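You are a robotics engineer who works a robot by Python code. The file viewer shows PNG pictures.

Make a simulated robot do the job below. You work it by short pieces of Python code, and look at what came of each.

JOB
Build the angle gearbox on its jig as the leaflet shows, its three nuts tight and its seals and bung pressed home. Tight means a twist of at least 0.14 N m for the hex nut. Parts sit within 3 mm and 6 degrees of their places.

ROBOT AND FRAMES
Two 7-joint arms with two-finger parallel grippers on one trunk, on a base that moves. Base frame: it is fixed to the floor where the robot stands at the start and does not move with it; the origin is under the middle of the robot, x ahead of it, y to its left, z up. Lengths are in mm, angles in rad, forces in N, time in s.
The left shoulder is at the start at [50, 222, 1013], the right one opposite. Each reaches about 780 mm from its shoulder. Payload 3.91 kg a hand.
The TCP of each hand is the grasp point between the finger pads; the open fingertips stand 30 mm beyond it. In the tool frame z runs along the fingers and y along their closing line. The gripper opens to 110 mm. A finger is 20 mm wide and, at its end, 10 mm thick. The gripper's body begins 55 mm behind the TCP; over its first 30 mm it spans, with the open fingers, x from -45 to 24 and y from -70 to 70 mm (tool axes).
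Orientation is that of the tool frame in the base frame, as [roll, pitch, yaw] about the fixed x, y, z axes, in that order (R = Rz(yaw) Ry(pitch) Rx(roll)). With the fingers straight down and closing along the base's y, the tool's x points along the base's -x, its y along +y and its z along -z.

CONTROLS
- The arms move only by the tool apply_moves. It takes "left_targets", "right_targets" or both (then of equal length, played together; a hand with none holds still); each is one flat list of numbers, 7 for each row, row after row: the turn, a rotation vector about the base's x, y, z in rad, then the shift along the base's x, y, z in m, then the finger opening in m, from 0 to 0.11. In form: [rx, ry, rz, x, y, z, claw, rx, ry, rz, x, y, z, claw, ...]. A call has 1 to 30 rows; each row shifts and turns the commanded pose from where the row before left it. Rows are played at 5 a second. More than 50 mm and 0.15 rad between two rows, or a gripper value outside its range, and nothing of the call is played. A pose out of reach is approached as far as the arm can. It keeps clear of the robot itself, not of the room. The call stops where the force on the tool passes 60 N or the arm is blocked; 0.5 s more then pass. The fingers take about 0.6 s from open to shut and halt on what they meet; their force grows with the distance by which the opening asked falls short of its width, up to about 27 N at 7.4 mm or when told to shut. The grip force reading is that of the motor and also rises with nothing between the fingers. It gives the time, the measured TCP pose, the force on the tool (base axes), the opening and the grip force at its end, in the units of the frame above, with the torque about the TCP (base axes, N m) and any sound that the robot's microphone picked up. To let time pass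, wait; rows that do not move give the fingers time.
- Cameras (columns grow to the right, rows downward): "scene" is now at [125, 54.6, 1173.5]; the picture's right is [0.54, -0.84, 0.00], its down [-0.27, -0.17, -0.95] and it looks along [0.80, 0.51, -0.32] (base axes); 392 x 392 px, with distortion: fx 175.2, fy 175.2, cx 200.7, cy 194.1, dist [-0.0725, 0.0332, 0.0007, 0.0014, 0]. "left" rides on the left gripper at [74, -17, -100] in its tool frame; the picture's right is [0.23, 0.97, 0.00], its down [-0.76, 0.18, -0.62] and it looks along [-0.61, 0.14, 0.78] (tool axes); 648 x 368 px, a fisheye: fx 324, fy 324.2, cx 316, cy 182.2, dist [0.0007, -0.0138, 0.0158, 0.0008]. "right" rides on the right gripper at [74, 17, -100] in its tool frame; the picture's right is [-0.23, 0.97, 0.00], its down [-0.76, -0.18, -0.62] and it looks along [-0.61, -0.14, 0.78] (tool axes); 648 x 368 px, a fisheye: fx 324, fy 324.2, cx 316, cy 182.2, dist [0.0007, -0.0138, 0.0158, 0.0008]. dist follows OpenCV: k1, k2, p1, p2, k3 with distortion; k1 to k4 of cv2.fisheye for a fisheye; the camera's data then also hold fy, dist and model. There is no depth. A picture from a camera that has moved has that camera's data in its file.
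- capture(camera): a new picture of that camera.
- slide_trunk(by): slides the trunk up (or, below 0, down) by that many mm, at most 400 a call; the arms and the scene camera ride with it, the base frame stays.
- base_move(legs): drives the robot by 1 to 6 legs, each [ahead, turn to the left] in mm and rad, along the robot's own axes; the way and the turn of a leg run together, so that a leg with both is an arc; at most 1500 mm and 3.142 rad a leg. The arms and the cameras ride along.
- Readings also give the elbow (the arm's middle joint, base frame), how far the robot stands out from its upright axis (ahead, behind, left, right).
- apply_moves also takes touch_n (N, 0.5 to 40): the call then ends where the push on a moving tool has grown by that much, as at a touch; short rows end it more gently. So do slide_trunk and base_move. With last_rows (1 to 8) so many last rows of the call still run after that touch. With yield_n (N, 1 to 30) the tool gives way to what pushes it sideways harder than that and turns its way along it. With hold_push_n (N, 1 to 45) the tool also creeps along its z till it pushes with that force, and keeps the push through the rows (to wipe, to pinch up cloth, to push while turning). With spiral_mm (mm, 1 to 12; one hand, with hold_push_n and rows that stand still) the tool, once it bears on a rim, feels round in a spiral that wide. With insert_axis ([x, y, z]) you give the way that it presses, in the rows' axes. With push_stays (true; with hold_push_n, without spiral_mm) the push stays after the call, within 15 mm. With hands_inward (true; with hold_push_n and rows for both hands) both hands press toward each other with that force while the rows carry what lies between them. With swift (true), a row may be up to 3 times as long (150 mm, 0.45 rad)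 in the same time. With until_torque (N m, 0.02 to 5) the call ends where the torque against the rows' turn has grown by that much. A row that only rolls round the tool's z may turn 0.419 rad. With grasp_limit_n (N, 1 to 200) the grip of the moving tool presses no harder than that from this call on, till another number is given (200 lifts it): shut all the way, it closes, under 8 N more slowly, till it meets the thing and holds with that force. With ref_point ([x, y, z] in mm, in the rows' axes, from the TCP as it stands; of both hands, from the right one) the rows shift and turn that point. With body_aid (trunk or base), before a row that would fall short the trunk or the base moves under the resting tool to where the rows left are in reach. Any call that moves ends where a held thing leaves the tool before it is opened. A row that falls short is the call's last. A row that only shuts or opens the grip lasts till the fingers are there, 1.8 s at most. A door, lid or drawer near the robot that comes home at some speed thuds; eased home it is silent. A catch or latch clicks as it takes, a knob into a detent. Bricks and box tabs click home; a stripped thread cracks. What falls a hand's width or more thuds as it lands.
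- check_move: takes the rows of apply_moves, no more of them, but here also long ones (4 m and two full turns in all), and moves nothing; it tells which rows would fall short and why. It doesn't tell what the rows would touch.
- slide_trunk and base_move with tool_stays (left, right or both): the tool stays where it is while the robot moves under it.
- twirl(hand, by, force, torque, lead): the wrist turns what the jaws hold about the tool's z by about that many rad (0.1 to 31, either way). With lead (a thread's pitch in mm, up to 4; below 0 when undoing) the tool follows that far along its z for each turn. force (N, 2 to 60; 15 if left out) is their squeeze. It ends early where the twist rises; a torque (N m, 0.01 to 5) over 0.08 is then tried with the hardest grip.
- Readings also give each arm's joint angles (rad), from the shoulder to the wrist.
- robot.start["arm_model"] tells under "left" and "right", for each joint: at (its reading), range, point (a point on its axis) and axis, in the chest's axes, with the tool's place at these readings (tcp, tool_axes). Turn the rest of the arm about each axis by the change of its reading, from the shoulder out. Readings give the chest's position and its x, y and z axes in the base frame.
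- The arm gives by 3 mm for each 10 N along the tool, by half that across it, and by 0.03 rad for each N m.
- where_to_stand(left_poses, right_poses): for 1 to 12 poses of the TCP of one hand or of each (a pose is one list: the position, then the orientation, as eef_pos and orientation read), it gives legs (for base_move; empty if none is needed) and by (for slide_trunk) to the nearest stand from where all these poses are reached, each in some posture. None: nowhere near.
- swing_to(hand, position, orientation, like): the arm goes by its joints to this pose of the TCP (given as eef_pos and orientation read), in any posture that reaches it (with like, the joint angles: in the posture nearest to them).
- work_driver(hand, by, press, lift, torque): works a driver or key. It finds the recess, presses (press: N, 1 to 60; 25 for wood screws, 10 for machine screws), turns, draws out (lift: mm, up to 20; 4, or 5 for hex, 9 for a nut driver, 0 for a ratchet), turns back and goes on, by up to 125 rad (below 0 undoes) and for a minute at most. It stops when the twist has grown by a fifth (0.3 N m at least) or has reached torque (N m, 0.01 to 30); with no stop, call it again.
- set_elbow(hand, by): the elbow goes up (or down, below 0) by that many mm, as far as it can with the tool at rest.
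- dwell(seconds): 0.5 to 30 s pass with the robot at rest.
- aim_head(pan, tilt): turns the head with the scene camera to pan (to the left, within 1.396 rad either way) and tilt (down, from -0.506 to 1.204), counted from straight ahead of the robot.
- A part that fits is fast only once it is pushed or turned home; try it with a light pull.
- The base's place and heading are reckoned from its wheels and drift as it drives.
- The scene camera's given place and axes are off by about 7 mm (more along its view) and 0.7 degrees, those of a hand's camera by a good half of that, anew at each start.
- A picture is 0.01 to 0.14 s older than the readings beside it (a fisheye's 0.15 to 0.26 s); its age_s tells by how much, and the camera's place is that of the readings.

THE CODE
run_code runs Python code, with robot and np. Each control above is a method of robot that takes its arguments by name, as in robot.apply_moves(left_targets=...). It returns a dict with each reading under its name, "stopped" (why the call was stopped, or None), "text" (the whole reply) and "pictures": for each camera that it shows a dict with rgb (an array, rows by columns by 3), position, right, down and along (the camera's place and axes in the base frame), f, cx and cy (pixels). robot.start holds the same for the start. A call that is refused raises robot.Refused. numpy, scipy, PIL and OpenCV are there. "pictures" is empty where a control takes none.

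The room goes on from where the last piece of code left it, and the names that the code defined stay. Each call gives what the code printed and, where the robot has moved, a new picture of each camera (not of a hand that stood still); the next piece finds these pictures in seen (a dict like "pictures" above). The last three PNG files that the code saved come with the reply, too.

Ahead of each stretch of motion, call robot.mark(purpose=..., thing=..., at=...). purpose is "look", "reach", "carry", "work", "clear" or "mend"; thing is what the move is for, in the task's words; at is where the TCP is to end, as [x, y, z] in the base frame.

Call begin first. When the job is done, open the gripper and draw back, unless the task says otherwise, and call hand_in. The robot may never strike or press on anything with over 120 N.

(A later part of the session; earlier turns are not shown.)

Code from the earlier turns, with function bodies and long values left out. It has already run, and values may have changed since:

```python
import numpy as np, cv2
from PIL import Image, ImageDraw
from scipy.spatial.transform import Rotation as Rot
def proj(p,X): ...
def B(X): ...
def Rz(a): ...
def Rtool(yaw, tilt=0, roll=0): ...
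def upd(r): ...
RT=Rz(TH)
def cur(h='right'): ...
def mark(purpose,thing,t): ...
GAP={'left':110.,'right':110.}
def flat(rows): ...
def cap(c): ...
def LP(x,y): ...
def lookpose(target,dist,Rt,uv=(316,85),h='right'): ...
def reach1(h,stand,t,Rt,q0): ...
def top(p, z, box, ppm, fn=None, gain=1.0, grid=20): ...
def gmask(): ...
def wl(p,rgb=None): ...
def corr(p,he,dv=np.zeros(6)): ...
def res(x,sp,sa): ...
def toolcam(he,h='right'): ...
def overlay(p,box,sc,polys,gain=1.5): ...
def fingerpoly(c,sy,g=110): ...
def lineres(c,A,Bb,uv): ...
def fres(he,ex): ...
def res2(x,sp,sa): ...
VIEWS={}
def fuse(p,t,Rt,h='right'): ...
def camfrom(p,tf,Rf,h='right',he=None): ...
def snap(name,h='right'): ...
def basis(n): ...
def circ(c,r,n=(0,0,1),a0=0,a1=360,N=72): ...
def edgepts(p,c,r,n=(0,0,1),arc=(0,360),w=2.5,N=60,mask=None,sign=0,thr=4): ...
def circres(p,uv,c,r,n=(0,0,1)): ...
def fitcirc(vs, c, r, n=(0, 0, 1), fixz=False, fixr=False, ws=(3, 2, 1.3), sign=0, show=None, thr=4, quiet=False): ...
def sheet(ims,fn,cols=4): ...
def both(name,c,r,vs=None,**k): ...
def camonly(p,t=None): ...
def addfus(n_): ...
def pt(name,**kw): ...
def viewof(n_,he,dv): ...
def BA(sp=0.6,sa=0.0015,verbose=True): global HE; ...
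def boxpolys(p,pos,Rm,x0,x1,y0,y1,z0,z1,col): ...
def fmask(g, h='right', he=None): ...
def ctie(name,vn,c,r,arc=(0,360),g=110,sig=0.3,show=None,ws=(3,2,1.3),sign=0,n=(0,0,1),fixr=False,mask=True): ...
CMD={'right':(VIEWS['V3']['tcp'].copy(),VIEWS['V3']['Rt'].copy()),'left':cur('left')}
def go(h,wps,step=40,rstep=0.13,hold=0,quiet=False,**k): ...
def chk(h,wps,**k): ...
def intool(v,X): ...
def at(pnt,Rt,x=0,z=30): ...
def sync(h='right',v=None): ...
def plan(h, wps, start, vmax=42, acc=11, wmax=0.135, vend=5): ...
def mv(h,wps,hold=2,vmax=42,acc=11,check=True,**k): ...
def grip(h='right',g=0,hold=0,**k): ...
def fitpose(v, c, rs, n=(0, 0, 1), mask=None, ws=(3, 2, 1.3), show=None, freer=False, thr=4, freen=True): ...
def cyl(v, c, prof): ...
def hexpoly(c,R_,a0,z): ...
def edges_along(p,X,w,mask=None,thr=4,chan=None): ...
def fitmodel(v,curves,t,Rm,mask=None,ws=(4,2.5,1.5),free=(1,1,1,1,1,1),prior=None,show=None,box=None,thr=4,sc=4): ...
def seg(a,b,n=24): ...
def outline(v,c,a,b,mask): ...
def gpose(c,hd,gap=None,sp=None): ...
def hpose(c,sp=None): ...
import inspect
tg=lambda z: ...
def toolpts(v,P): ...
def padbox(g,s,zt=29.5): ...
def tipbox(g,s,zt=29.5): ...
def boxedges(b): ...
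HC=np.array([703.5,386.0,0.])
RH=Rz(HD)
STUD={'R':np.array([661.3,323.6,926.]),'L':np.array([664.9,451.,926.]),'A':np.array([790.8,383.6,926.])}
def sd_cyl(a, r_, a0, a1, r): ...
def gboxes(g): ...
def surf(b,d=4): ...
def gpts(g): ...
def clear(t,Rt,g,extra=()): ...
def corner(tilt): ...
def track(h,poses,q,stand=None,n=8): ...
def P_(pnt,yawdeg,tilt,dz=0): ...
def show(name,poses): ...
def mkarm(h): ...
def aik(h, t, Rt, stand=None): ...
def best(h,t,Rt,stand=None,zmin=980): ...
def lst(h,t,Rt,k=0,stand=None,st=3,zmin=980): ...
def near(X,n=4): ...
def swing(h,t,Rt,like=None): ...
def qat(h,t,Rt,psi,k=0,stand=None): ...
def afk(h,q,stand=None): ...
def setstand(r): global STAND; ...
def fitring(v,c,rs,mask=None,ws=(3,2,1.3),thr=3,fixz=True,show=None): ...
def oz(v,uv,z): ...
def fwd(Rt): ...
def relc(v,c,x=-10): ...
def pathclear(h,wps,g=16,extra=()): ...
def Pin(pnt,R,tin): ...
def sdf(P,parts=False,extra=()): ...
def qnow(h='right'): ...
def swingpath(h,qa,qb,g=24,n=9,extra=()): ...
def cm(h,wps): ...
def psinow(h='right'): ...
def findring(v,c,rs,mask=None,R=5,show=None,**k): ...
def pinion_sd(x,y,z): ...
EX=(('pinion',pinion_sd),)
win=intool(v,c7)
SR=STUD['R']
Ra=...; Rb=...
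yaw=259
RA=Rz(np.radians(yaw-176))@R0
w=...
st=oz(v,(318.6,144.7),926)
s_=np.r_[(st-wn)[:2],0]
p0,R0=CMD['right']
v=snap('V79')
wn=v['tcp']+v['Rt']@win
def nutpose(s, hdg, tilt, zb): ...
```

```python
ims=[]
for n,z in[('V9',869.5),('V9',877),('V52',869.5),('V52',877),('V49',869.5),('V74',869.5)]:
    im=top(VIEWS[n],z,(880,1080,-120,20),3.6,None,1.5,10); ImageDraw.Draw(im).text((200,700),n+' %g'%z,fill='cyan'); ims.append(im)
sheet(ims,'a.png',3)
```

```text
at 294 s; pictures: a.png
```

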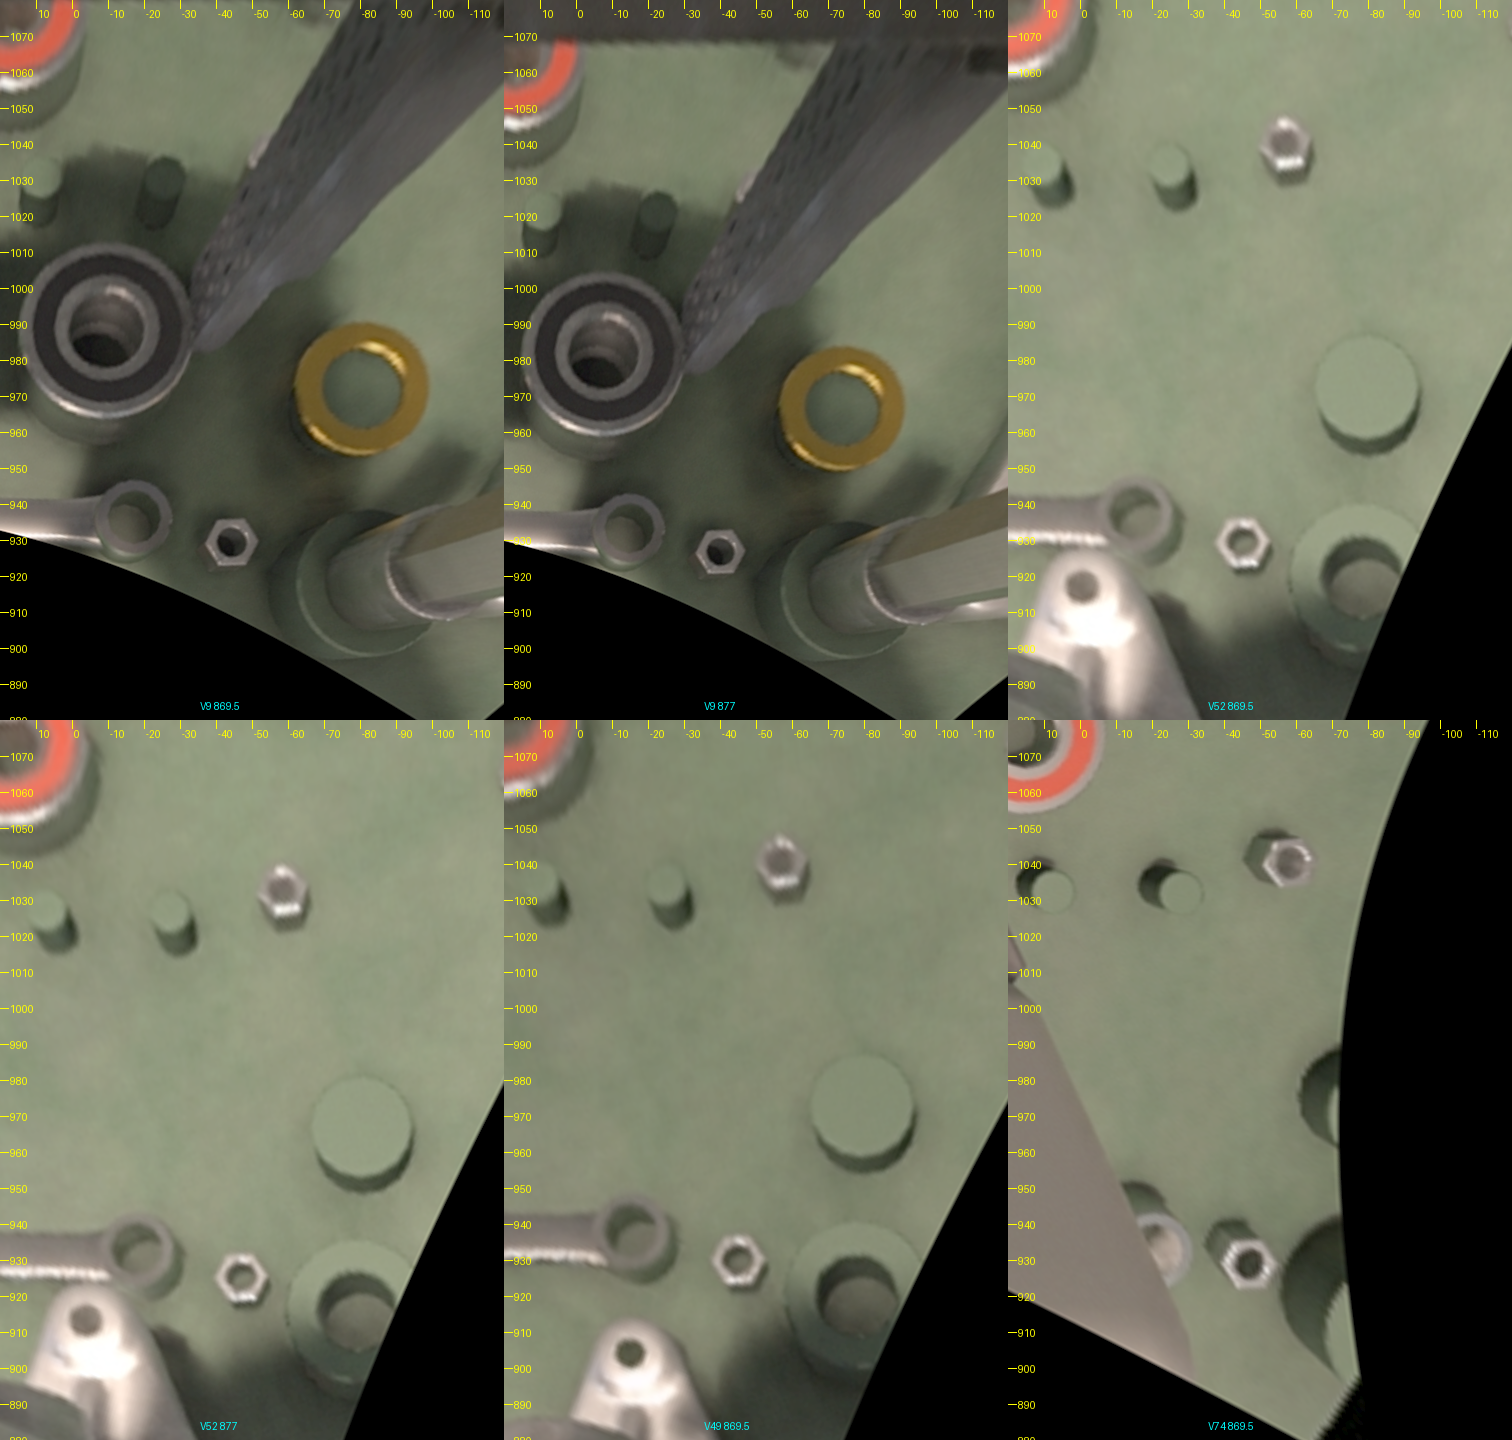

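```python
TRAY=[((916,-79.5),19.7,877),((935,-16.5),10.5,872),((971,-80),14.5,872),((1033,-26.5),6,871.5),((1033,10),6,871.5),((1033,47),6,871.5)]+[((935.5+0.012*k,k),6,871) for k in range(-5,130,5)]
def tray_sd(x,y,z):
    P=np.stack([x,y],1)@RH[:2,:2].T+HC[:2]
    return np.min([sd_cyl(z,np.hypot(*(P-c).T),850,zt,r_) for c,r_,zt in TRAY],0)
def tclear(t,Rt,g):
    P,L=gpts(g); Q=(t+P@Rt.T-HC)@RH; d=tray_sd(*Q.T); return round(float(d.min()),1),str(L[d.argmin()])
def pickpose(X,hdg,tilt,zc=864.7,f=1.5):
    Rt=Rtool(np.radians(hdg+(180 if tilt<0 else 0)),tilt); return at(np.r_[X[:2],zc]-f*fwd(Rt),Rt,*corner(tilt)),Rt
NA=np.array([930,-46,869.5]); NB=np.array([1041.2,-58,869.5]); NC=np.array([1097.3,-243,869.5])
for hdg in(-150,-90,-30,30,90,150):
    print('A',hdg,[(t,tclear(*pickpose(NA,hdg,t),18)) for t in(0.4,0.6,0.7)], 'under:',best('right',*pickpose(NA,hdg,0.6)).count('br'),'top:',best('right',*pickpose(NA,hdg,-0.6)).count('br'))
for hdg in(-81,-21,39):
    print('B',hdg,[(t,tclear(*pickpose(NB,hdg,t),18)) for t in(0.6,0.7)], 'under:',best('right',*pickpose(NB,hdg,0.62)).count('br'),'top:',best('right',*pickpose(NB,hdg,-0.62)).count('br'))
for tilt in(0.5,0.6):
    for zb in(926,920,914):
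        print(tilt,zb,' '.join('%d:%.0f%s/%.0f'%(h_,*[(c[0],c[1][0]) for c in [clear(*nutpose('A',h_,tilt,zb),13)]][0],clear(*nutpose('A',h_,tilt,zb),18)[0]) for h_ in range(80,200,10)))
for hdg in(100,130,160): print(hdg,best('right',*nutpose('A',hdg,-0.58,920)))
```

```text
A -150 [(0.4, (-4.5, 'f1')), (0.6, (-2.8, 'f1')), (0.7, (-1.6, 'f1'))] under: 0 top: 0
A -90 [(0.4, (-3.0, 'f2')), (0.6, (-1.0, 'f2')), (0.7, (0.6, 'f2'))] under: 4 top: 4
A -30 [(0.4, (-2.7, 'f2')), (0.6, (-2.7, 'f2')), (0.7, (-2.7, 'f2'))] under: 4 top: 4
A 30 [(0.4, (-1.3, 'f1')), (0.6, (0.2, 'f1')), (0.7, (-0.3, 'f2'))] under: 4 top: 4
A 90 [(0.4, (2.7, 'f2')), (0.6, (3.5, 'f1')), (0.7, (2.1, 'f1'))] under: 2 top: 2
A 150 [(0.4, (-2.7, 'f1')), (0.6, (-2.7, 'f1')), (0.7, (-2.7, 'f1'))] under: 0 top: 0
B -81 [(0.6, (17.4, 'f2')), (0.7, (15.4, 'f2'))] under: 0 top: 0
B -21 [(0.6, (7.6, 'f1')), (0.7, (6.6, 'f1'))] under: 4 top: 4
B 39 [(0.6, (5.4, 'f1')), (0.7, (5.9, 'f1'))] under: 2 top: 2
0.5 926 80:-3n/-3 90:-0n/-0 100:7n/7 110:13r/12 120:14r/13 130:15r/14 140:15r/15 150:16r/16 160:18r/18 170:19r/19 180:19r/20 190:19r/19
0.5 920 80:-5n/-5 90:-1n/-1 100:7r/6 110:8r/7 120:9r/8 130:10r/9 140:10r/10 150:12r/12 160:13r/13 170:14r/14 180:15r/15 190:14r/14
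0.5 914 80:-5n/-5 90:-1n/-1 100:2r/1 110:3r/2 120:4r/3 130:5r/4 140:5r/5 150:7r/7 160:8r/8 170:9r/9 180:10r/11 190:9r/9
0.6 926 80:-2n/-2 90:4n/4 100:12r/10 110:13r/12 120:14r/14 130:16r/15 140:17r/17 150:18r/18 160:20r/20 170:21r/21 180:21r/22 190:21r/21
0.6 920 80:-4n/-4 90:4n/4 100:7r/6 110:8r/7 120:10r/9 130:11r/10 140:12r/12 150:14r/14 160:15r/15 170:16r/16 180:17r/17 190:16r/16
0.6 914 80:-4n/-4 90:1r/-0 100:3r/1 110:4r/3 120:5r/4 130:6r/6 140:7r/7 150:9r/9 160:10r/10 170:11r/11 180:12r/13 190:11r/11
100 
      br0 n=54 psi -1.9..2.5 m=0.51 q=[1.79, 1.19, -1.99, 1.56, 2.0, -0.86, 2.49] E=[704.0, 11.0, 1169.0]
      br1 n=54 psi -1.9..2.5 m=0.95 q=[1.49, 1.22, -1.59, 1.56, -1.28, 0.97, -0.6] E=[704.0, 6.0, 1139.0]
      br2 n=8 psi 0.8..1.2 m=0.27 q=[-0.88, 2.19, 0.39, 1.56, 2.58, -0.61, 2.17] E=[694.0, 49.0, 1249.0]
      br3 n=15 psi 0.4..1.2 m=0.31 q=[-0.84, 2.26, 0.28, 1.56, -0.39, 0.58, -1.09] E=[689.0, 61.0, 1264.0]
130 
      br0 n=56 psi -1.6..2.7 m=0.72 q=[1.5, 1.05, -1.6, 1.22, 2.13, -1.28, 1.84] E=[711.0, 54.0, 1137.0]
      br1 n=56 psi -1.6..2.7 m=0.77 q=[1.62, 1.05, -1.78, 1.22, -0.92, 1.23, -1.33] E=[711.0, 56.0, 1153.0]
      br3 n=9 psi 0.4..0.8 m=0.14 q=[-1.0, 2.43, 0.24, 1.22, -0.02, 1.01, -1.81] E=[689.0, 120.0, 1255.0]
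160 
      br0 n=44 psi -1.4..2.3 m=0.43 q=[1.67, 0.77, -2.01, 0.8, 2.43, -1.57, 1.19] E=[705.0, 137.0, 1163.0]
      br1 n=45 psi -1.4..2.3 m=0.45 q=[1.69, 0.76, -2.07, 0.8, -0.66, 1.56, -1.97] E=[705.0, 139.0, 1168.0]
at 294 s; pictures: none, as the robot has not moved
```

```python
p0,R0=CMD['right']
PN=pickpose(NA,90,0.53); print(best('right',*PN))
rel=Rot.from_matrix(R0.T@PN[1]).as_rotvec(); print(rel)
def Rmid(Ra,Rb,s,axis_sign=None):
    rv=Rot.from_matrix(Ra.T@Rb).as_rotvec()
    if axis_sign is not None and rv[2]*axis_sign<0: a=np.linalg.norm(rv); rv=rv/a*(a-2*np.pi)
    return Ra@Rot.from_rotvec(rv*s).as_matrix()
R1,R2=Rmid(R0,PN[1],0.33,1),Rmid(R0,PN[1],0.7,1)
w=[(p0+[0,-5,14],None,20),(p0+[10,-40,50],None,20),(at([760,150,980],R1,0,30),R1,20),(at([880,0,960],R2,0,30),R2,20),(PN[0]+[0,0,45],PN[1],19),(PN[0]+[0,0,17],PN[1],19,12)]
w2=w+[(PN[0]+[0,0,-1],PN[1],19)]
pathclear('right',w2,20,EX); print(cm('right',[x[:3] for x in w2]))
```

```text
br0 n=95 psi -3.1..3.1 m=0.57 q=[-0.52, 1.47, 0.28, 0.61, 2.25, -1.44, -1.77] E=[651.0, -102.0, 1118.0]
      br1 n=83 psi -3.1..3.1 m=0.58 q=[-0.57, 1.48, 0.27, 0.61, -0.84, 1.42, 1.36] E=[652.0, -101.0, 1121.0]
      br2 n=11 psi -0.1..1.0 m=0.24 q=[0.83, 1.58, -1.43, 0.61, 2.62, -1.36, -1.85] E=[659.0, -94.0, 1141.0]
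      br3 n=23 psi -0.1..1.0 m=0.58 q=[-0.57, 1.65, -0.27, 0.61, -0.26, 1.33, 1.21] E=[665.0, -85.0, 1154.0]
[-0.193 -0.161  2.972]
clear [(6.5, 'lug', 'f2'), (13.7, 'port', 'f2'), (60.5, 'port', 'f2'), (89.4, 'bench', 'f1'), (49.7, 'bench', 'f1'), (21.7, 'bench', 'f1'), (3.7, 'bench', 'f1')]
ok
at 294 s; pictures: scene
```

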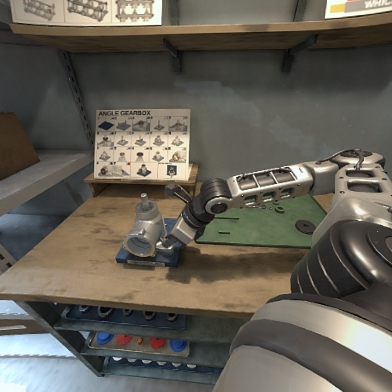

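```python
mark('clear','washer',p0+[10,-40,50])
r=go('right',[(None,None,20)],hold=0,grasp_limit_n=200,quiet=True)
mark('reach','nut',PN[0])
r=mv('right',w,hold=3,check=False)
v=snap('V80'); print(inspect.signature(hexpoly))
def hexp(c,af,a0): 
    t=np.radians(a0+60*np.arange(7)); return np.array(c,float)+af/np.sqrt(3)*np.c_[np.cos(t),np.sin(t),0*t]
c=proj(v,B([NA]))[0].astype(int)
a=overlay(v,(c[0]-40,c[1]-40,c[0]+40,c[1]+40),8,[(proj(v,B(hexp(NA,13,90))),'red'),(proj(v,B(hexp(NA-[0,0,6.5],13,90))),'blue')],1.6)
b=top(v,869.5,(915,945,-61,-31),21,None,1.6,5); sheet([a,b],'a.png',2)
```

```text
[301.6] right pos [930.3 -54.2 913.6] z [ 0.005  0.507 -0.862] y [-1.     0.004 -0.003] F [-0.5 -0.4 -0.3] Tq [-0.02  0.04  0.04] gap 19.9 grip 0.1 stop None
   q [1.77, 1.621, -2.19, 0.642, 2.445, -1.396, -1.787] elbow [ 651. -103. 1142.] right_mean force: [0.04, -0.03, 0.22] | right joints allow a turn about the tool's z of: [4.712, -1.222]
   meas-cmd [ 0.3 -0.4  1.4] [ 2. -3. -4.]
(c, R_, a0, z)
at 302 s; pictures: scene, right, a.png
```

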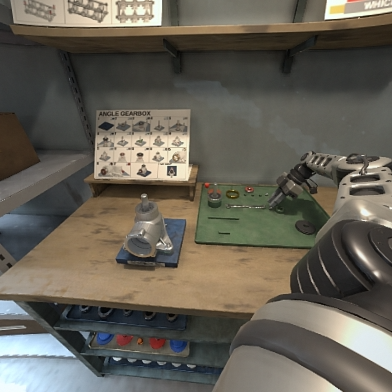

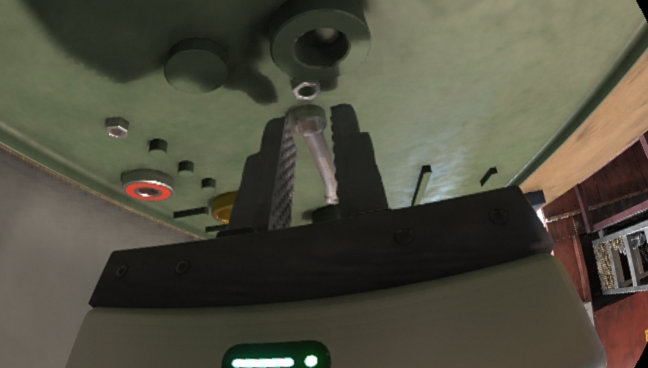

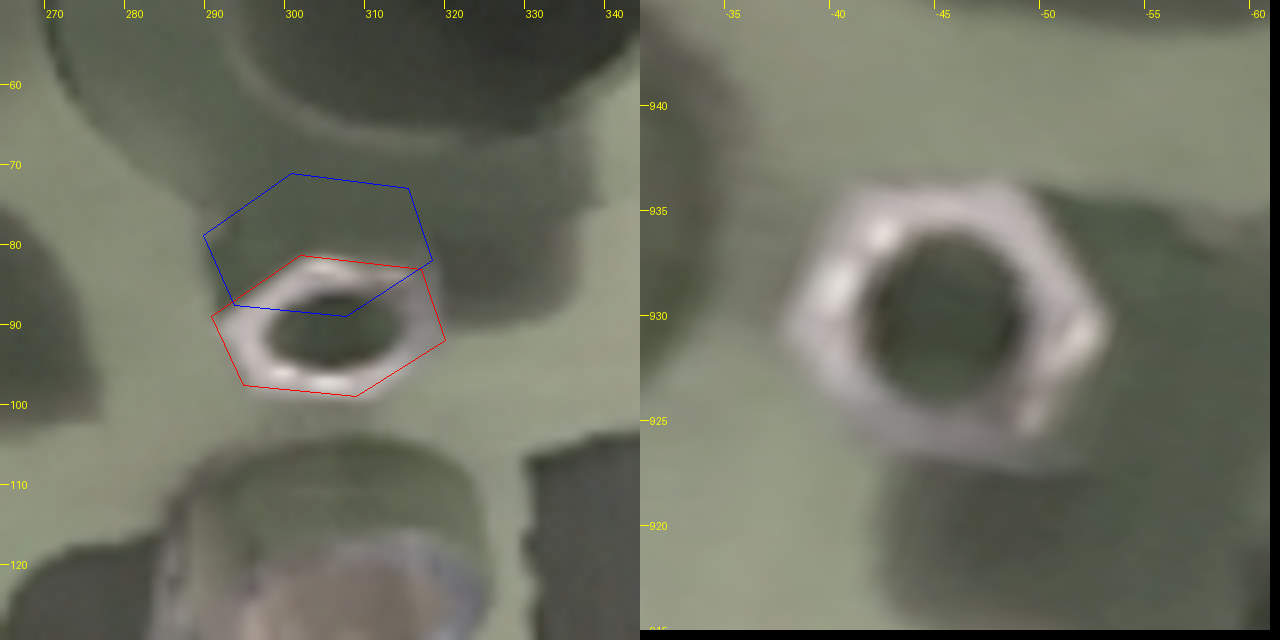

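```python
NA=np.array([929.7,-45.5,869.5]); v=VIEWS['V80']; p0,R0=CMD['right']; cr=v['tcp']+v['Rt']@[10,0,29.5]; print(cr)
dd=np.r_[NA[:2],864.9]-1.8*fwd(R0)-cr
r=mv('right',[(p0+dd*[1,1,0.6],None,19),(p0+dd,None,19,4)],hold=2,vmax=8,acc=4)
v=snap('V81')
r=go('right',[(None,None,0)],hold=0)
v=snap('V82'); ims=[]
for n in('V81','V82'):
    v=VIEWS[n]; ims.append(overlay(v,(275,80,345,150),9,[(proj(v,B(hexp(NA,13,90))),'red'),(proj(v,B(hexp(NA-[0,0,6],13,90))),'blue')],1.8))
sheet(ims,'a.png',2); print(v['tcp']+v['Rt']@[10,0,29.5])
```

```text
[930.01  -47.547 882.714]
[302.9] right pos [930.1 -53.7 894.7] z [ 0.004  0.507 -0.862] y [-1.     0.002 -0.003] F [ 0.5 -0.4  0.1] Tq [ 0.03  0.02 -0.02] gap 19.9 grip 0.0 stop None
   q [1.696, 1.581, -2.29, 0.613, 2.615, -1.351, -1.854] elbow [ 659.  -94. 1141.] right_mean force: [0.46, 0.29, -0.31] | right joints allow a turn about the tool's z of: [4.887, -1.047]
   meas-cmd [ 0.4 -0.2  0.3] [ 2. -3. -2.]
[303.5] right pos [930.  -53.7 894.7] z [ 0.004  0.507 -0.862] y [-1.     0.002 -0.003] F [-0.6 -0.2 -0.8] Tq [ 0.   -0.02  0.03] gap 12.2 grip 26.8 stop None
   q [1.696, 1.581, -2.29, 0.613, 2.615, -1.351, -1.854] elbow [ 659.  -94. 1141.] right_mean force: [0.29, -0.12, 0.25] | right joints allow a turn about the tool's z of: [4.887, -1.047]
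   meas-cmd [ 0.3 -0.2  0.3] [ 2. -3. -2.]
[930.23  -47.057 864.786]
at 304 s; pictures: scene, right, a.png
```

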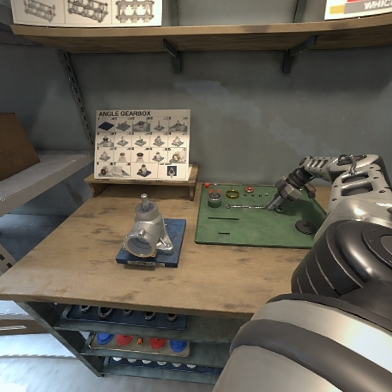

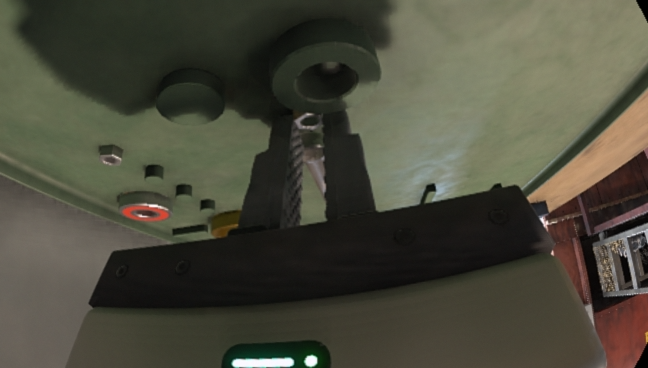

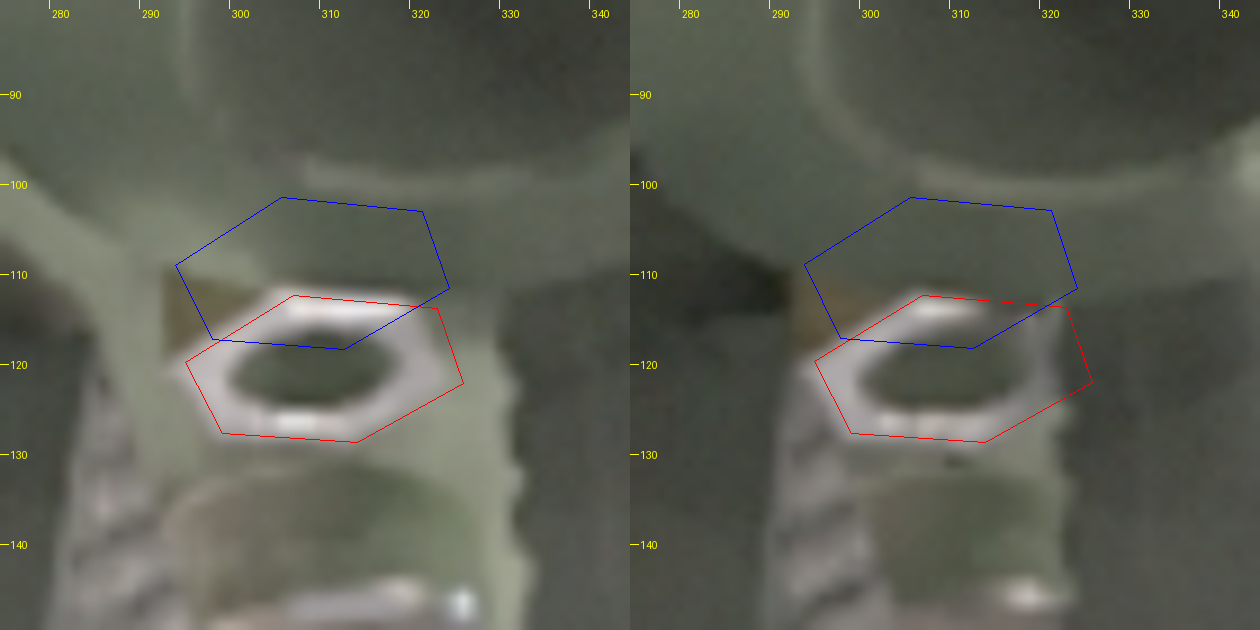

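```python
v=VIEWS['V82']; nt=oz(v,(309.3,120.6),869.8); print(nt); nin=intool(v,nt); Rpick=v['Rt']; NH=6.5
nb_in=intool(v,nt-[0,0,NH]); print(nin,nb_in)
p0,R0=CMD['right']; SR=STUD['R']; RA=Rz(np.radians(8))@R0
w=[(p0+[0,-1,15],None,0,8),(p0+[-20,10,60],None,0),(Pin([720,230,965],RA,nb_in),RA,0),(Pin(SR+[3,-25,35],RA,nb_in),RA,0),(Pin(SR+[0,-3,18],RA,nb_in),RA,0,10),(Pin(SR+[0,0,9],RA,nb_in),RA,0,6)]
pathclear('right',w,13,EX)
mark('carry','nut',Pin(SR,RA,nb_in))
r=mv('right',w,hold=3)
v=snap('V83'); nb=v['tcp']+v['Rt']@nb_in; print(nb,SR-nb)
hd=np.degrees(np.arctan2(*fwd(v['Rt'])[[1,0]])); print(hd)
overlay(v,(270,55,350,135),11,cyl(v,SR,[(3.6,914,925.4),(3.1,926,926)])+[(proj(v,B(hexp(nb+[0,0,NH],13,hd))),'yellow'),(proj(v,B(hexp(nb,13,hd))),'blue')],1.3).save('a.png')
```

```text
[930.174 -46.386 869.8  ]
[ 6.879  0.043 25.519] [10.175  0.061 31.121]
clear [(5.2, 'bench', 'f1'), (23.0, 'bench', 'f1'), (67.8, 'bench', 'f1'), (31.2, 'port', 'f2'), (6.6, 'port', 'f2'), (4.0, 'port', 'f2')]
[308.4] right pos [663.3 315.6 969. ] z [-0.068  0.5   -0.863] y [-0.991 -0.137 -0.001] F [0.4 0.1 0. ] Tq [0. 0. 0.] gap 12.2 grip 27.0 stop None
   q [1.484, 1.484, -1.567, 2.204, 1.555, -0.981, -0.08] elbow [ 676.  -70. 1151.] right_mean force: [0.2, 0.3, -0.35] | right joints allow a turn about the tool's z of: [2.967, -2.793]
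   meas-cmd [ 1.2 -0.9  2. ] [-1. -1. -3.]
[661.787 322.994 936.99 ] [ -0.687   0.406 -10.99 ]
97.7441968421099
at 308 s; pictures: scene, right, a.png
```

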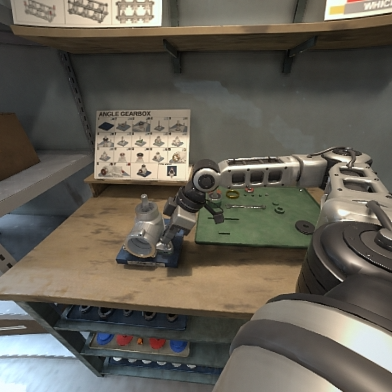

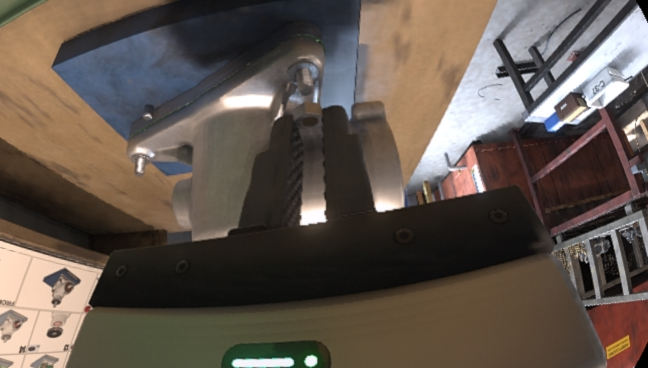

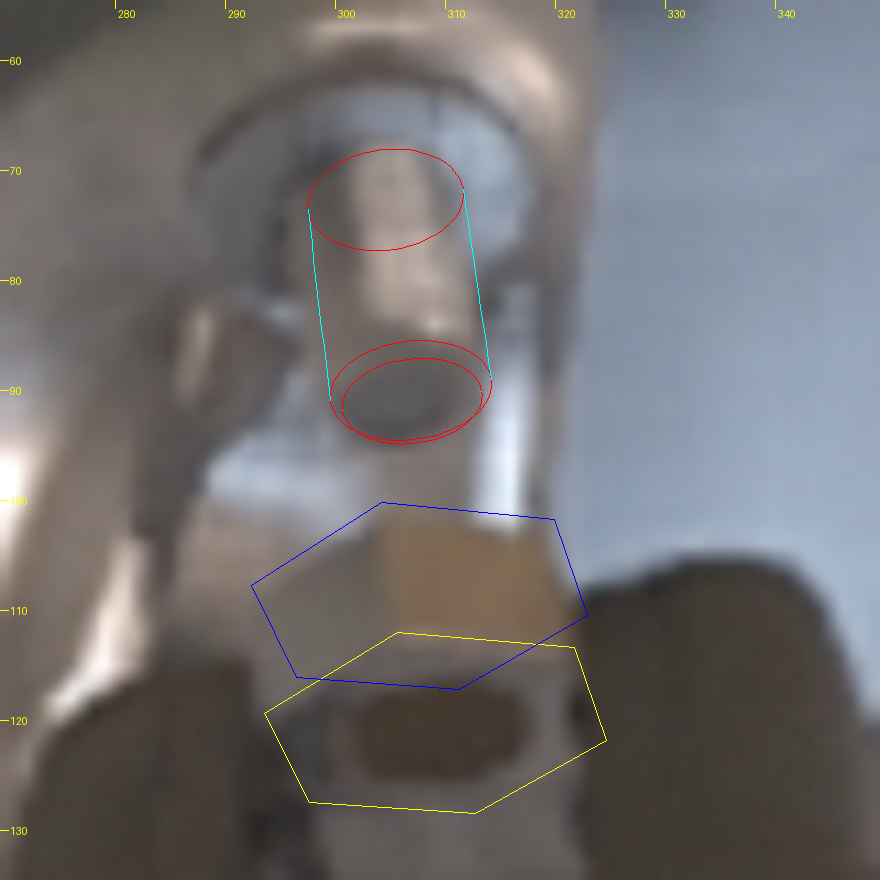

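```python
NH=5.8; nb_in=intool(VIEWS['V82'],nt-[0,0,NH])
v=VIEWS['V83']; nb=v['tcp']+v['Rt']@nb_in; st=oz(v,(306.4,90.7),926); print(st,nb)
p0,R0=CMD['right']; cn=p0+R0@nb_in; dxy=np.r_[(st-nb)[:2],0]
RS=Rz(np.radians(17))@R0; cn2=cn+dxy+[0,0,926+2.5-nb[2]]
r=mv('right',[(Pin(cn2,RS,nb_in),RS,0)],hold=2,vmax=6,acc=3)
v=snap('V84'); nb=v['tcp']+v['Rt']@nb_in; print(nb,SR-nb); hd=np.degrees(np.arctan2(*fwd(v['Rt'])[[1,0]]))
overlay(v,(270,65,350,145),11,cyl(v,nb,[(3.6,914,925.4),(3.1,926,926)])+[(proj(v,B(hexp(nb+[0,0,NH],13,hd))),'yellow')],1.3).save('a.png')
```

```text
[661.346 323.077 926.   ] [661.788 322.996 937.69 ]
[309.5] right pos [664.9 315.8 960.3] z [-0.21   0.46  -0.863] y [-0.909 -0.418 -0.001] F [-0.4  0.6  0.5] Tq [ 0.04 -0.03  0.01] gap 12.2 grip 27.1 stop None
   q [1.452, 1.445, -1.557, 2.086, 1.763, -1.014, -0.525] elbow [ 677.  -55. 1148.] right_mean force: [0.12, -0.24, 0.03] | right joints allow a turn about the tool's z of: [3.491, -2.443]
   meas-cmd [ 1.2 -1.4  2.5] [ 1. -1. -5.]
[661.328 323.271 928.757] [-0.228  0.129 -2.757]
at 310 s; pictures: scene, right, a.png
```

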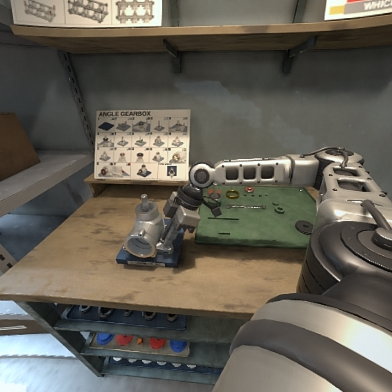

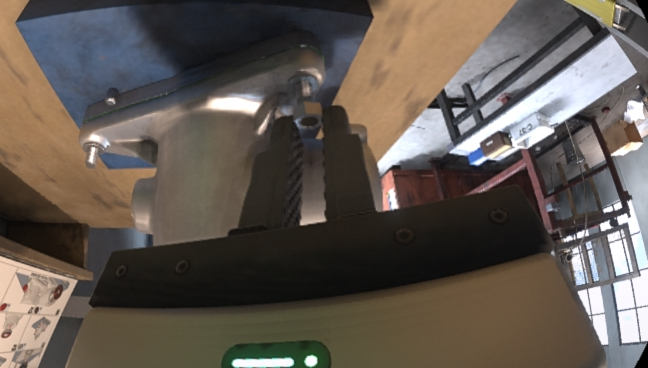

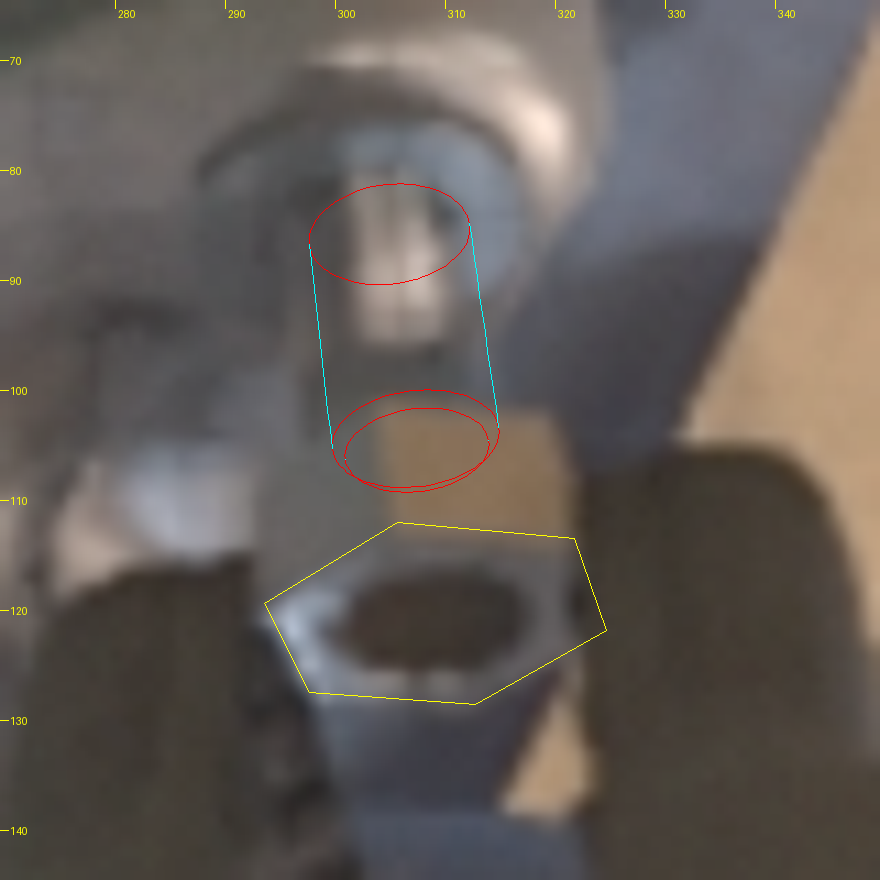

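```python
p0,R0=CMD['right']; s_=-0.5*R0[:,1]-0.5*fwd(R0)
mark('work','nut',p0+[0,0,-4])
r=go('right',[(p0+s_+[0,0,-0.7],None,0),(p0+s_+[0,0,-9],None,0)],step=1.2,touch_n=4)
v=snap('V85'); nb=v['tcp']+v['Rt']@nb_in; print(nb,SR-nb); hd=np.degrees(np.arctan2(*fwd(v['Rt'])[[1,0]]))
overlay(v,(270,65,350,145),11,cyl(v,nb,[(3.6,914,925.4),(3.1,926,926)])+[(proj(v,B(hexp(nb+[0,0,NH],13,hd))),'yellow')],1.3).save('a.png')
```

```text
[311.4] right pos [664.6 316.4 949.8] z [-0.209  0.459 -0.863] y [-0.909 -0.416 -0.001] F [1.1 0.3 0.9] Tq [-0.05  0.02  0.04] gap 12.2 grip 26.6 stop None
   q [1.431, 1.44, -1.567, 2.079, 1.747, -0.99, -0.532] elbow [ 681.  -56. 1149.] right joints allow a turn about the tool's z of: [3.491, -2.443]
   meas-cmd [ 0.2 -0.6  1. ] [-0. -2. -7.]
[661.74  323.454 918.75 ] [-0.64  -0.054  7.25 ]
at 311 s; pictures: scene, right, a.png
```

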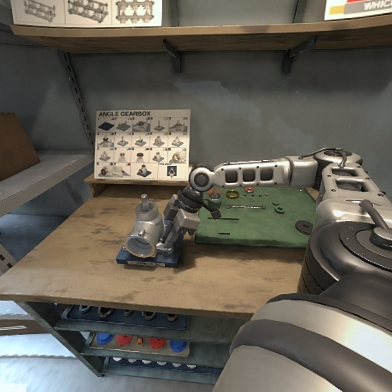

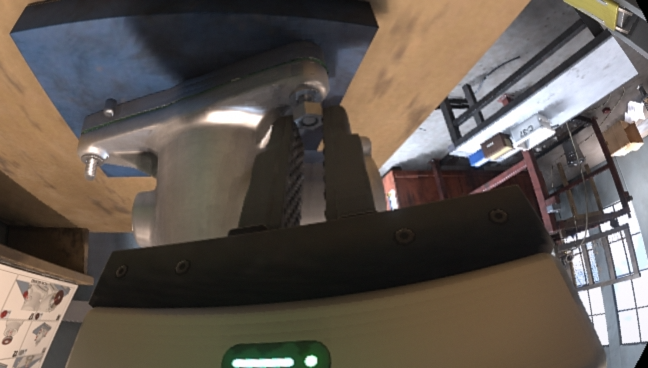

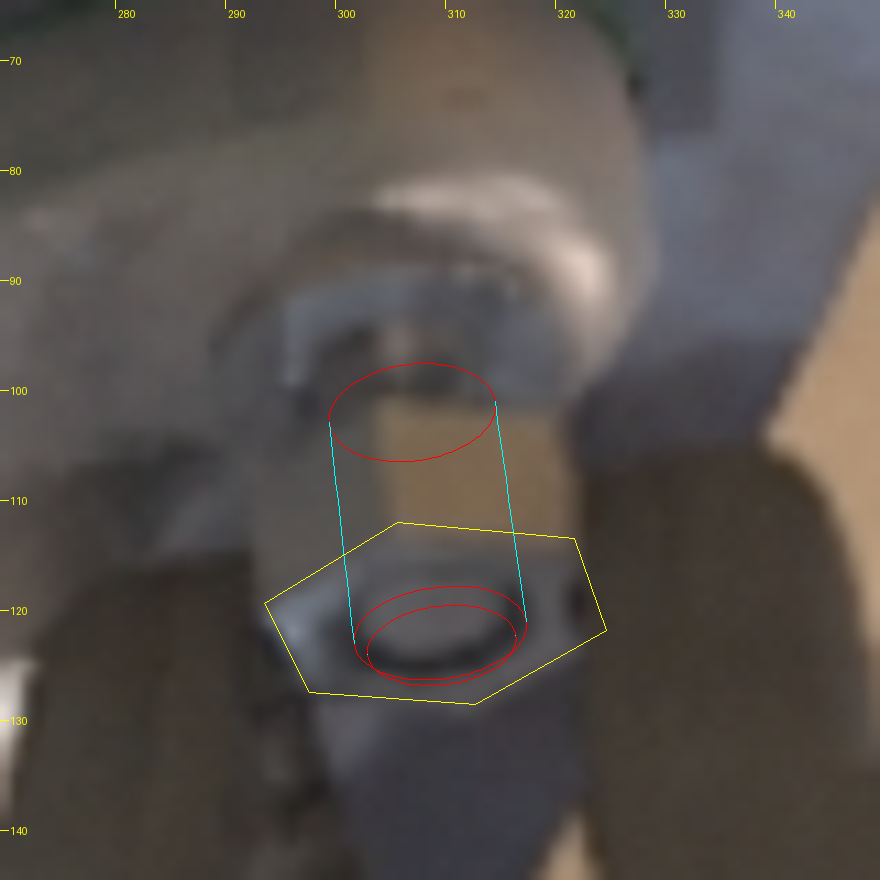

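```python
p0,R0=CMD['right']
r=go('right',[(p0+[0,0,-7],None,0)],step=1.0,touch_n=4)
v=snap('V86'); nb=v['tcp']+v['Rt']@nb_in; print(nb,SR-nb); hd=np.degrees(np.arctan2(*fwd(v['Rt'])[[1,0]])); print(r['text'][-300:])
overlay(v,(270,65,350,145),11,[(proj(v,B(hexp(nb+[0,0,NH],13,hd))),'yellow')],1.6).save('a.png')
```

```text
[312.6] right pos [664.6 316.4 949.8] z [-0.209  0.46  -0.863] y [-0.909 -0.416 -0.001] F [0.2 0.5 0.4] Tq [ 0.02  0.   -0.02] gap 12.2 grip 27.0 stop stopped in row 4 (right hand): the force on the tool changed by as much as was asked; the commanded pose now lies on the row's line, as far along as the tool got
   q [1.429, 1.442, -1.567, 2.079, 1.749, -0.988, -0.534] elbow [ 679.  -58. 1149.] right joints allow a turn about the tool's z of: [3.491, -2.443] | stopped in row 4 (right hand): the force on the tool changed by as much as was asked; the commanded pose now lies on the row's line, as far along as the tool got
   meas-cmd [0. 0. 0.] [0. 0. 0.]
[661.703 323.472 918.782] [-0.603 -0.072  7.218]
position: [130.4, 235.1, 1154.8]
chest axes: [[0.278, 0.9606, 0.0], [-0.9606, 0.278, 0.0], [0.0, 0.0, 1.0]]
head pan, tilt: [-0.852, 0.55]
stopped in row 4 (right hand): the force on the tool changed by as much as was asked; the commanded pose now lies on the row's line, as far along as the tool got
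at 313 s; pictures: scene, a.png
```

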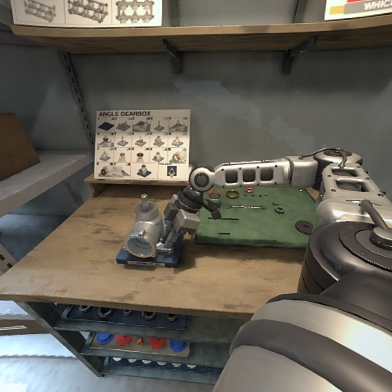

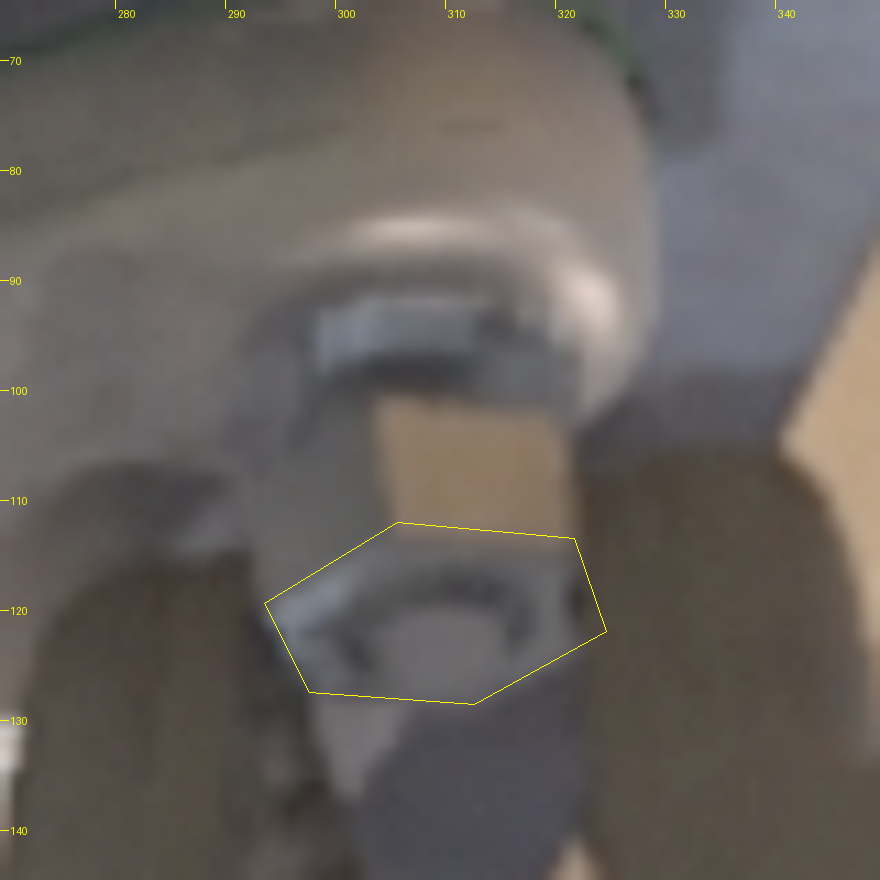

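```python
EASE=np.cumsum([0.07,0.135,0.14,0.14,0.14,0.14,0.135,0.07,0.03]); EASE/=EASE[-1]
def arc(h,ax,ang,dz,g,ease=EASE,start=None):
    p0,R0=start or CMD[h]; return [(ax+Rz(ang*s)@(p0-ax)+[0,0,dz*s],Rz(ang*s)@R0,g) for s in ease]
def axtorque(r,pn,h='right'):
    F=RT.T@np.array(r[h+'_wrist_force']); Tq=RT.T@np.array(r[h+'_wrist_torque']); return F,(Tq+np.cross((cur(h)[0]-pn)/1000,F))[2]
def meanF(r,h='right'): return RT.T@np.array(r.get(h+'_mean force',r[h+'_wrist_force']))
p0,R0=CMD['right']; ax=p0+R0@nb_in
r=go('right',[(p0+[0,0,-1.0],None,0)],hold=0,quiet=True)
r=go('right',arc('right',ax,-np.pi/3,-0.3,0),rstep=0.1499,hold=2)
v=snap('V87'); nb=v['tcp']+v['Rt']@nb_in; print(nb,axtorque(r,nb),meanF(r)); hd=np.degrees(np.arctan2(*fwd(v['Rt'])[[1,0]]))
overlay(v,(270,65,350,145),11,[(proj(v,B(hexp(nb+[0,0,NH],13,hd))),'yellow')],1.6).save('a.png')
```

```text
[315.1] right pos [657.8 317.1 949.2] z [ 0.297  0.416 -0.86 ] y [-0.816  0.578 -0.002] F [-1.2 -0.7  3.3] Tq [-0.04  0.01 -0.02] gap 12.2 grip 27.2 stop None
   q [1.363, 1.36, -1.532, 2.389, 0.946, -1.218, 1.101] elbow [ 689.  -36. 1140.] right_mean force: [-1.67, -1.22, 2.94] | right joints allow a turn about the tool's z of: [1.92, -4.189]
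   meas-cmd [0.1 0.1 0.7] [ 4. -4.  2.]
[661.569 322.962 917.75 ] (array([-1.238, -0.698,  3.3  ]), np.float64(-0.02458344774020383)) [-1.999 -0.53   2.94 ]
at 315 s; pictures: scene, right, a.png
```

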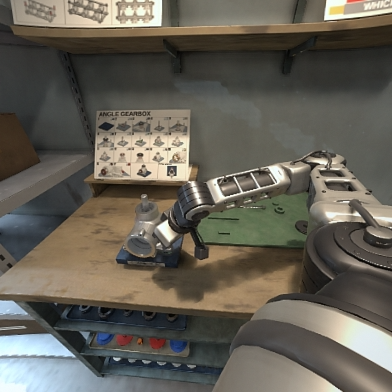

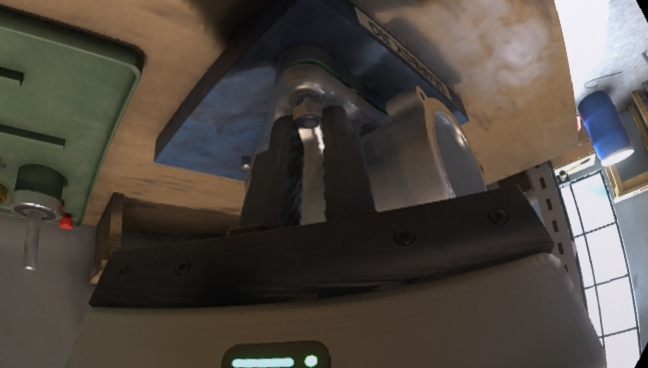

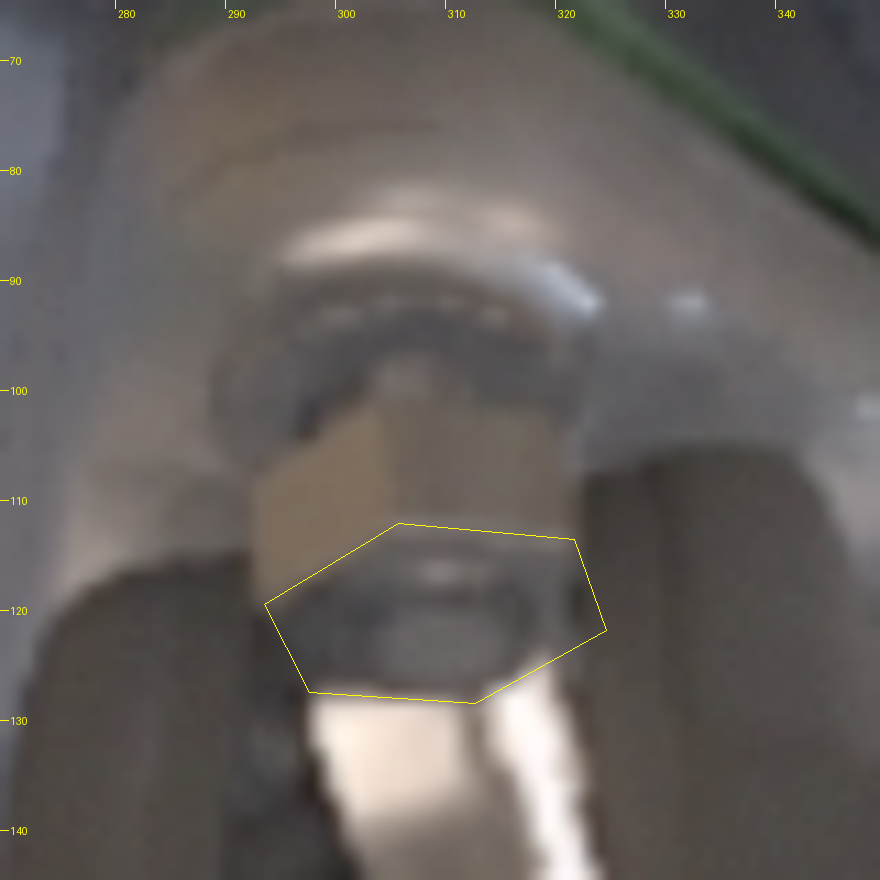

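```python
EB=np.cumsum([0.11,0.145,0.145,0.145,0.145,0.145,0.14,0.075]); EB/=EB[-1]
EF=np.cumsum([0.11,0.145,0.145,0.145,0.145,0.145,0.14,0.075]); EF/=EF[-1]
LOG=[]
def stroke(ax,pitch=1.25,push=0.0,ang=np.pi/3,go_=17.5,hold=1,h='right',tin=None,**k):
    s=CMD[h]; w=[(s[0],s[1],go_)]; b=arc(h,ax,ang,push,go_,EB); w+=b+[b[-1],(b[-1][0],b[-1][1],0)]
    w+=arc(h,ax,-ang,-push-pitch*ang/2/np.pi,0,EF,start=b[-1][:2])
    rows=[]; p,R_=s
    for p1,R1,g in w:
        rows.append(list(RT@Rot.from_matrix(R1@R_.T).as_rotvec())+list(RT@(p1-p)/1000)+[g/1000]); p,R_=p1,R1
    rows+=[[0]*7]*hold
    r=upd(robot.apply_moves(**{h+'_targets':flat(rows)},**k)); GAP[h]=0; CMD[h]=(p,R_) if not r['stopped'] else cur(h)
    t,Rt=cur(h); pn=t+Rt@(nb_in if tin is None else tin); F,tz=axtorque(r,pn,h)
    print('[%.1f] nut %s F %s tz %.3f gap %.1f grip %.1f dyaw %.0f %s %s'%(r['clock'],pn.round(1),F.round(1),tz,r[h+'_finger_gap'],r[h+'_grip_force'],1e3*Rot.from_matrix(Rt@R_.T).as_rotvec()[2],r['stopped'] or '',r.get('sound','')))
    LOG.append((tz,r[h+'_finger_gap'])); return r,tz
ax=ax+[-0.2,-0.05,0]
for i in range(5):
    r,tz=stroke(ax,push=0.7,hold=1 if i<4 else 2)
    if r['stopped'] or abs(tz)>0.12 or r['right_finger_gap']>13: break
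v=snap('V88'); nb=v['tcp']+v['Rt']@nb_in; hd=np.degrees(np.arctan2(*fwd(v['Rt'])[[1,0]]))
sheet([overlay(VIEWS[n],(275,70,345,140),9,[],1.7) for n in('V87','V88')],'a.png',2)
```

```text
[320.1] nut [661.5 325.  918.2] F [0.  0.3 1.9] tz -0.001 gap 12.1 grip 26.7 dyaw 3  
[324.9] nut [661.2 324.5 917.9] F [-0.7 -1.7  1.1] tz -0.037 gap 12.2 grip 26.6 dyaw 7  
[329.7] nut [661.7 325.1 918.4] F [-0.3  1.2  1.8] tz 0.024 gap 12.2 grip 26.9 dyaw 2  
[334.5] nut [661.7 323.8 916.7] F [-2.2  2.   0.7] tz -0.041 gap 12.2 grip 27.3 dyaw 6  
[339.5] nut [663.2 323.5 917.8] F [1.5 0.5 3. ] tz 0.007 gap 12.2 grip 27.2 dyaw -1
at 340 s; pictures: scene, a.png
```

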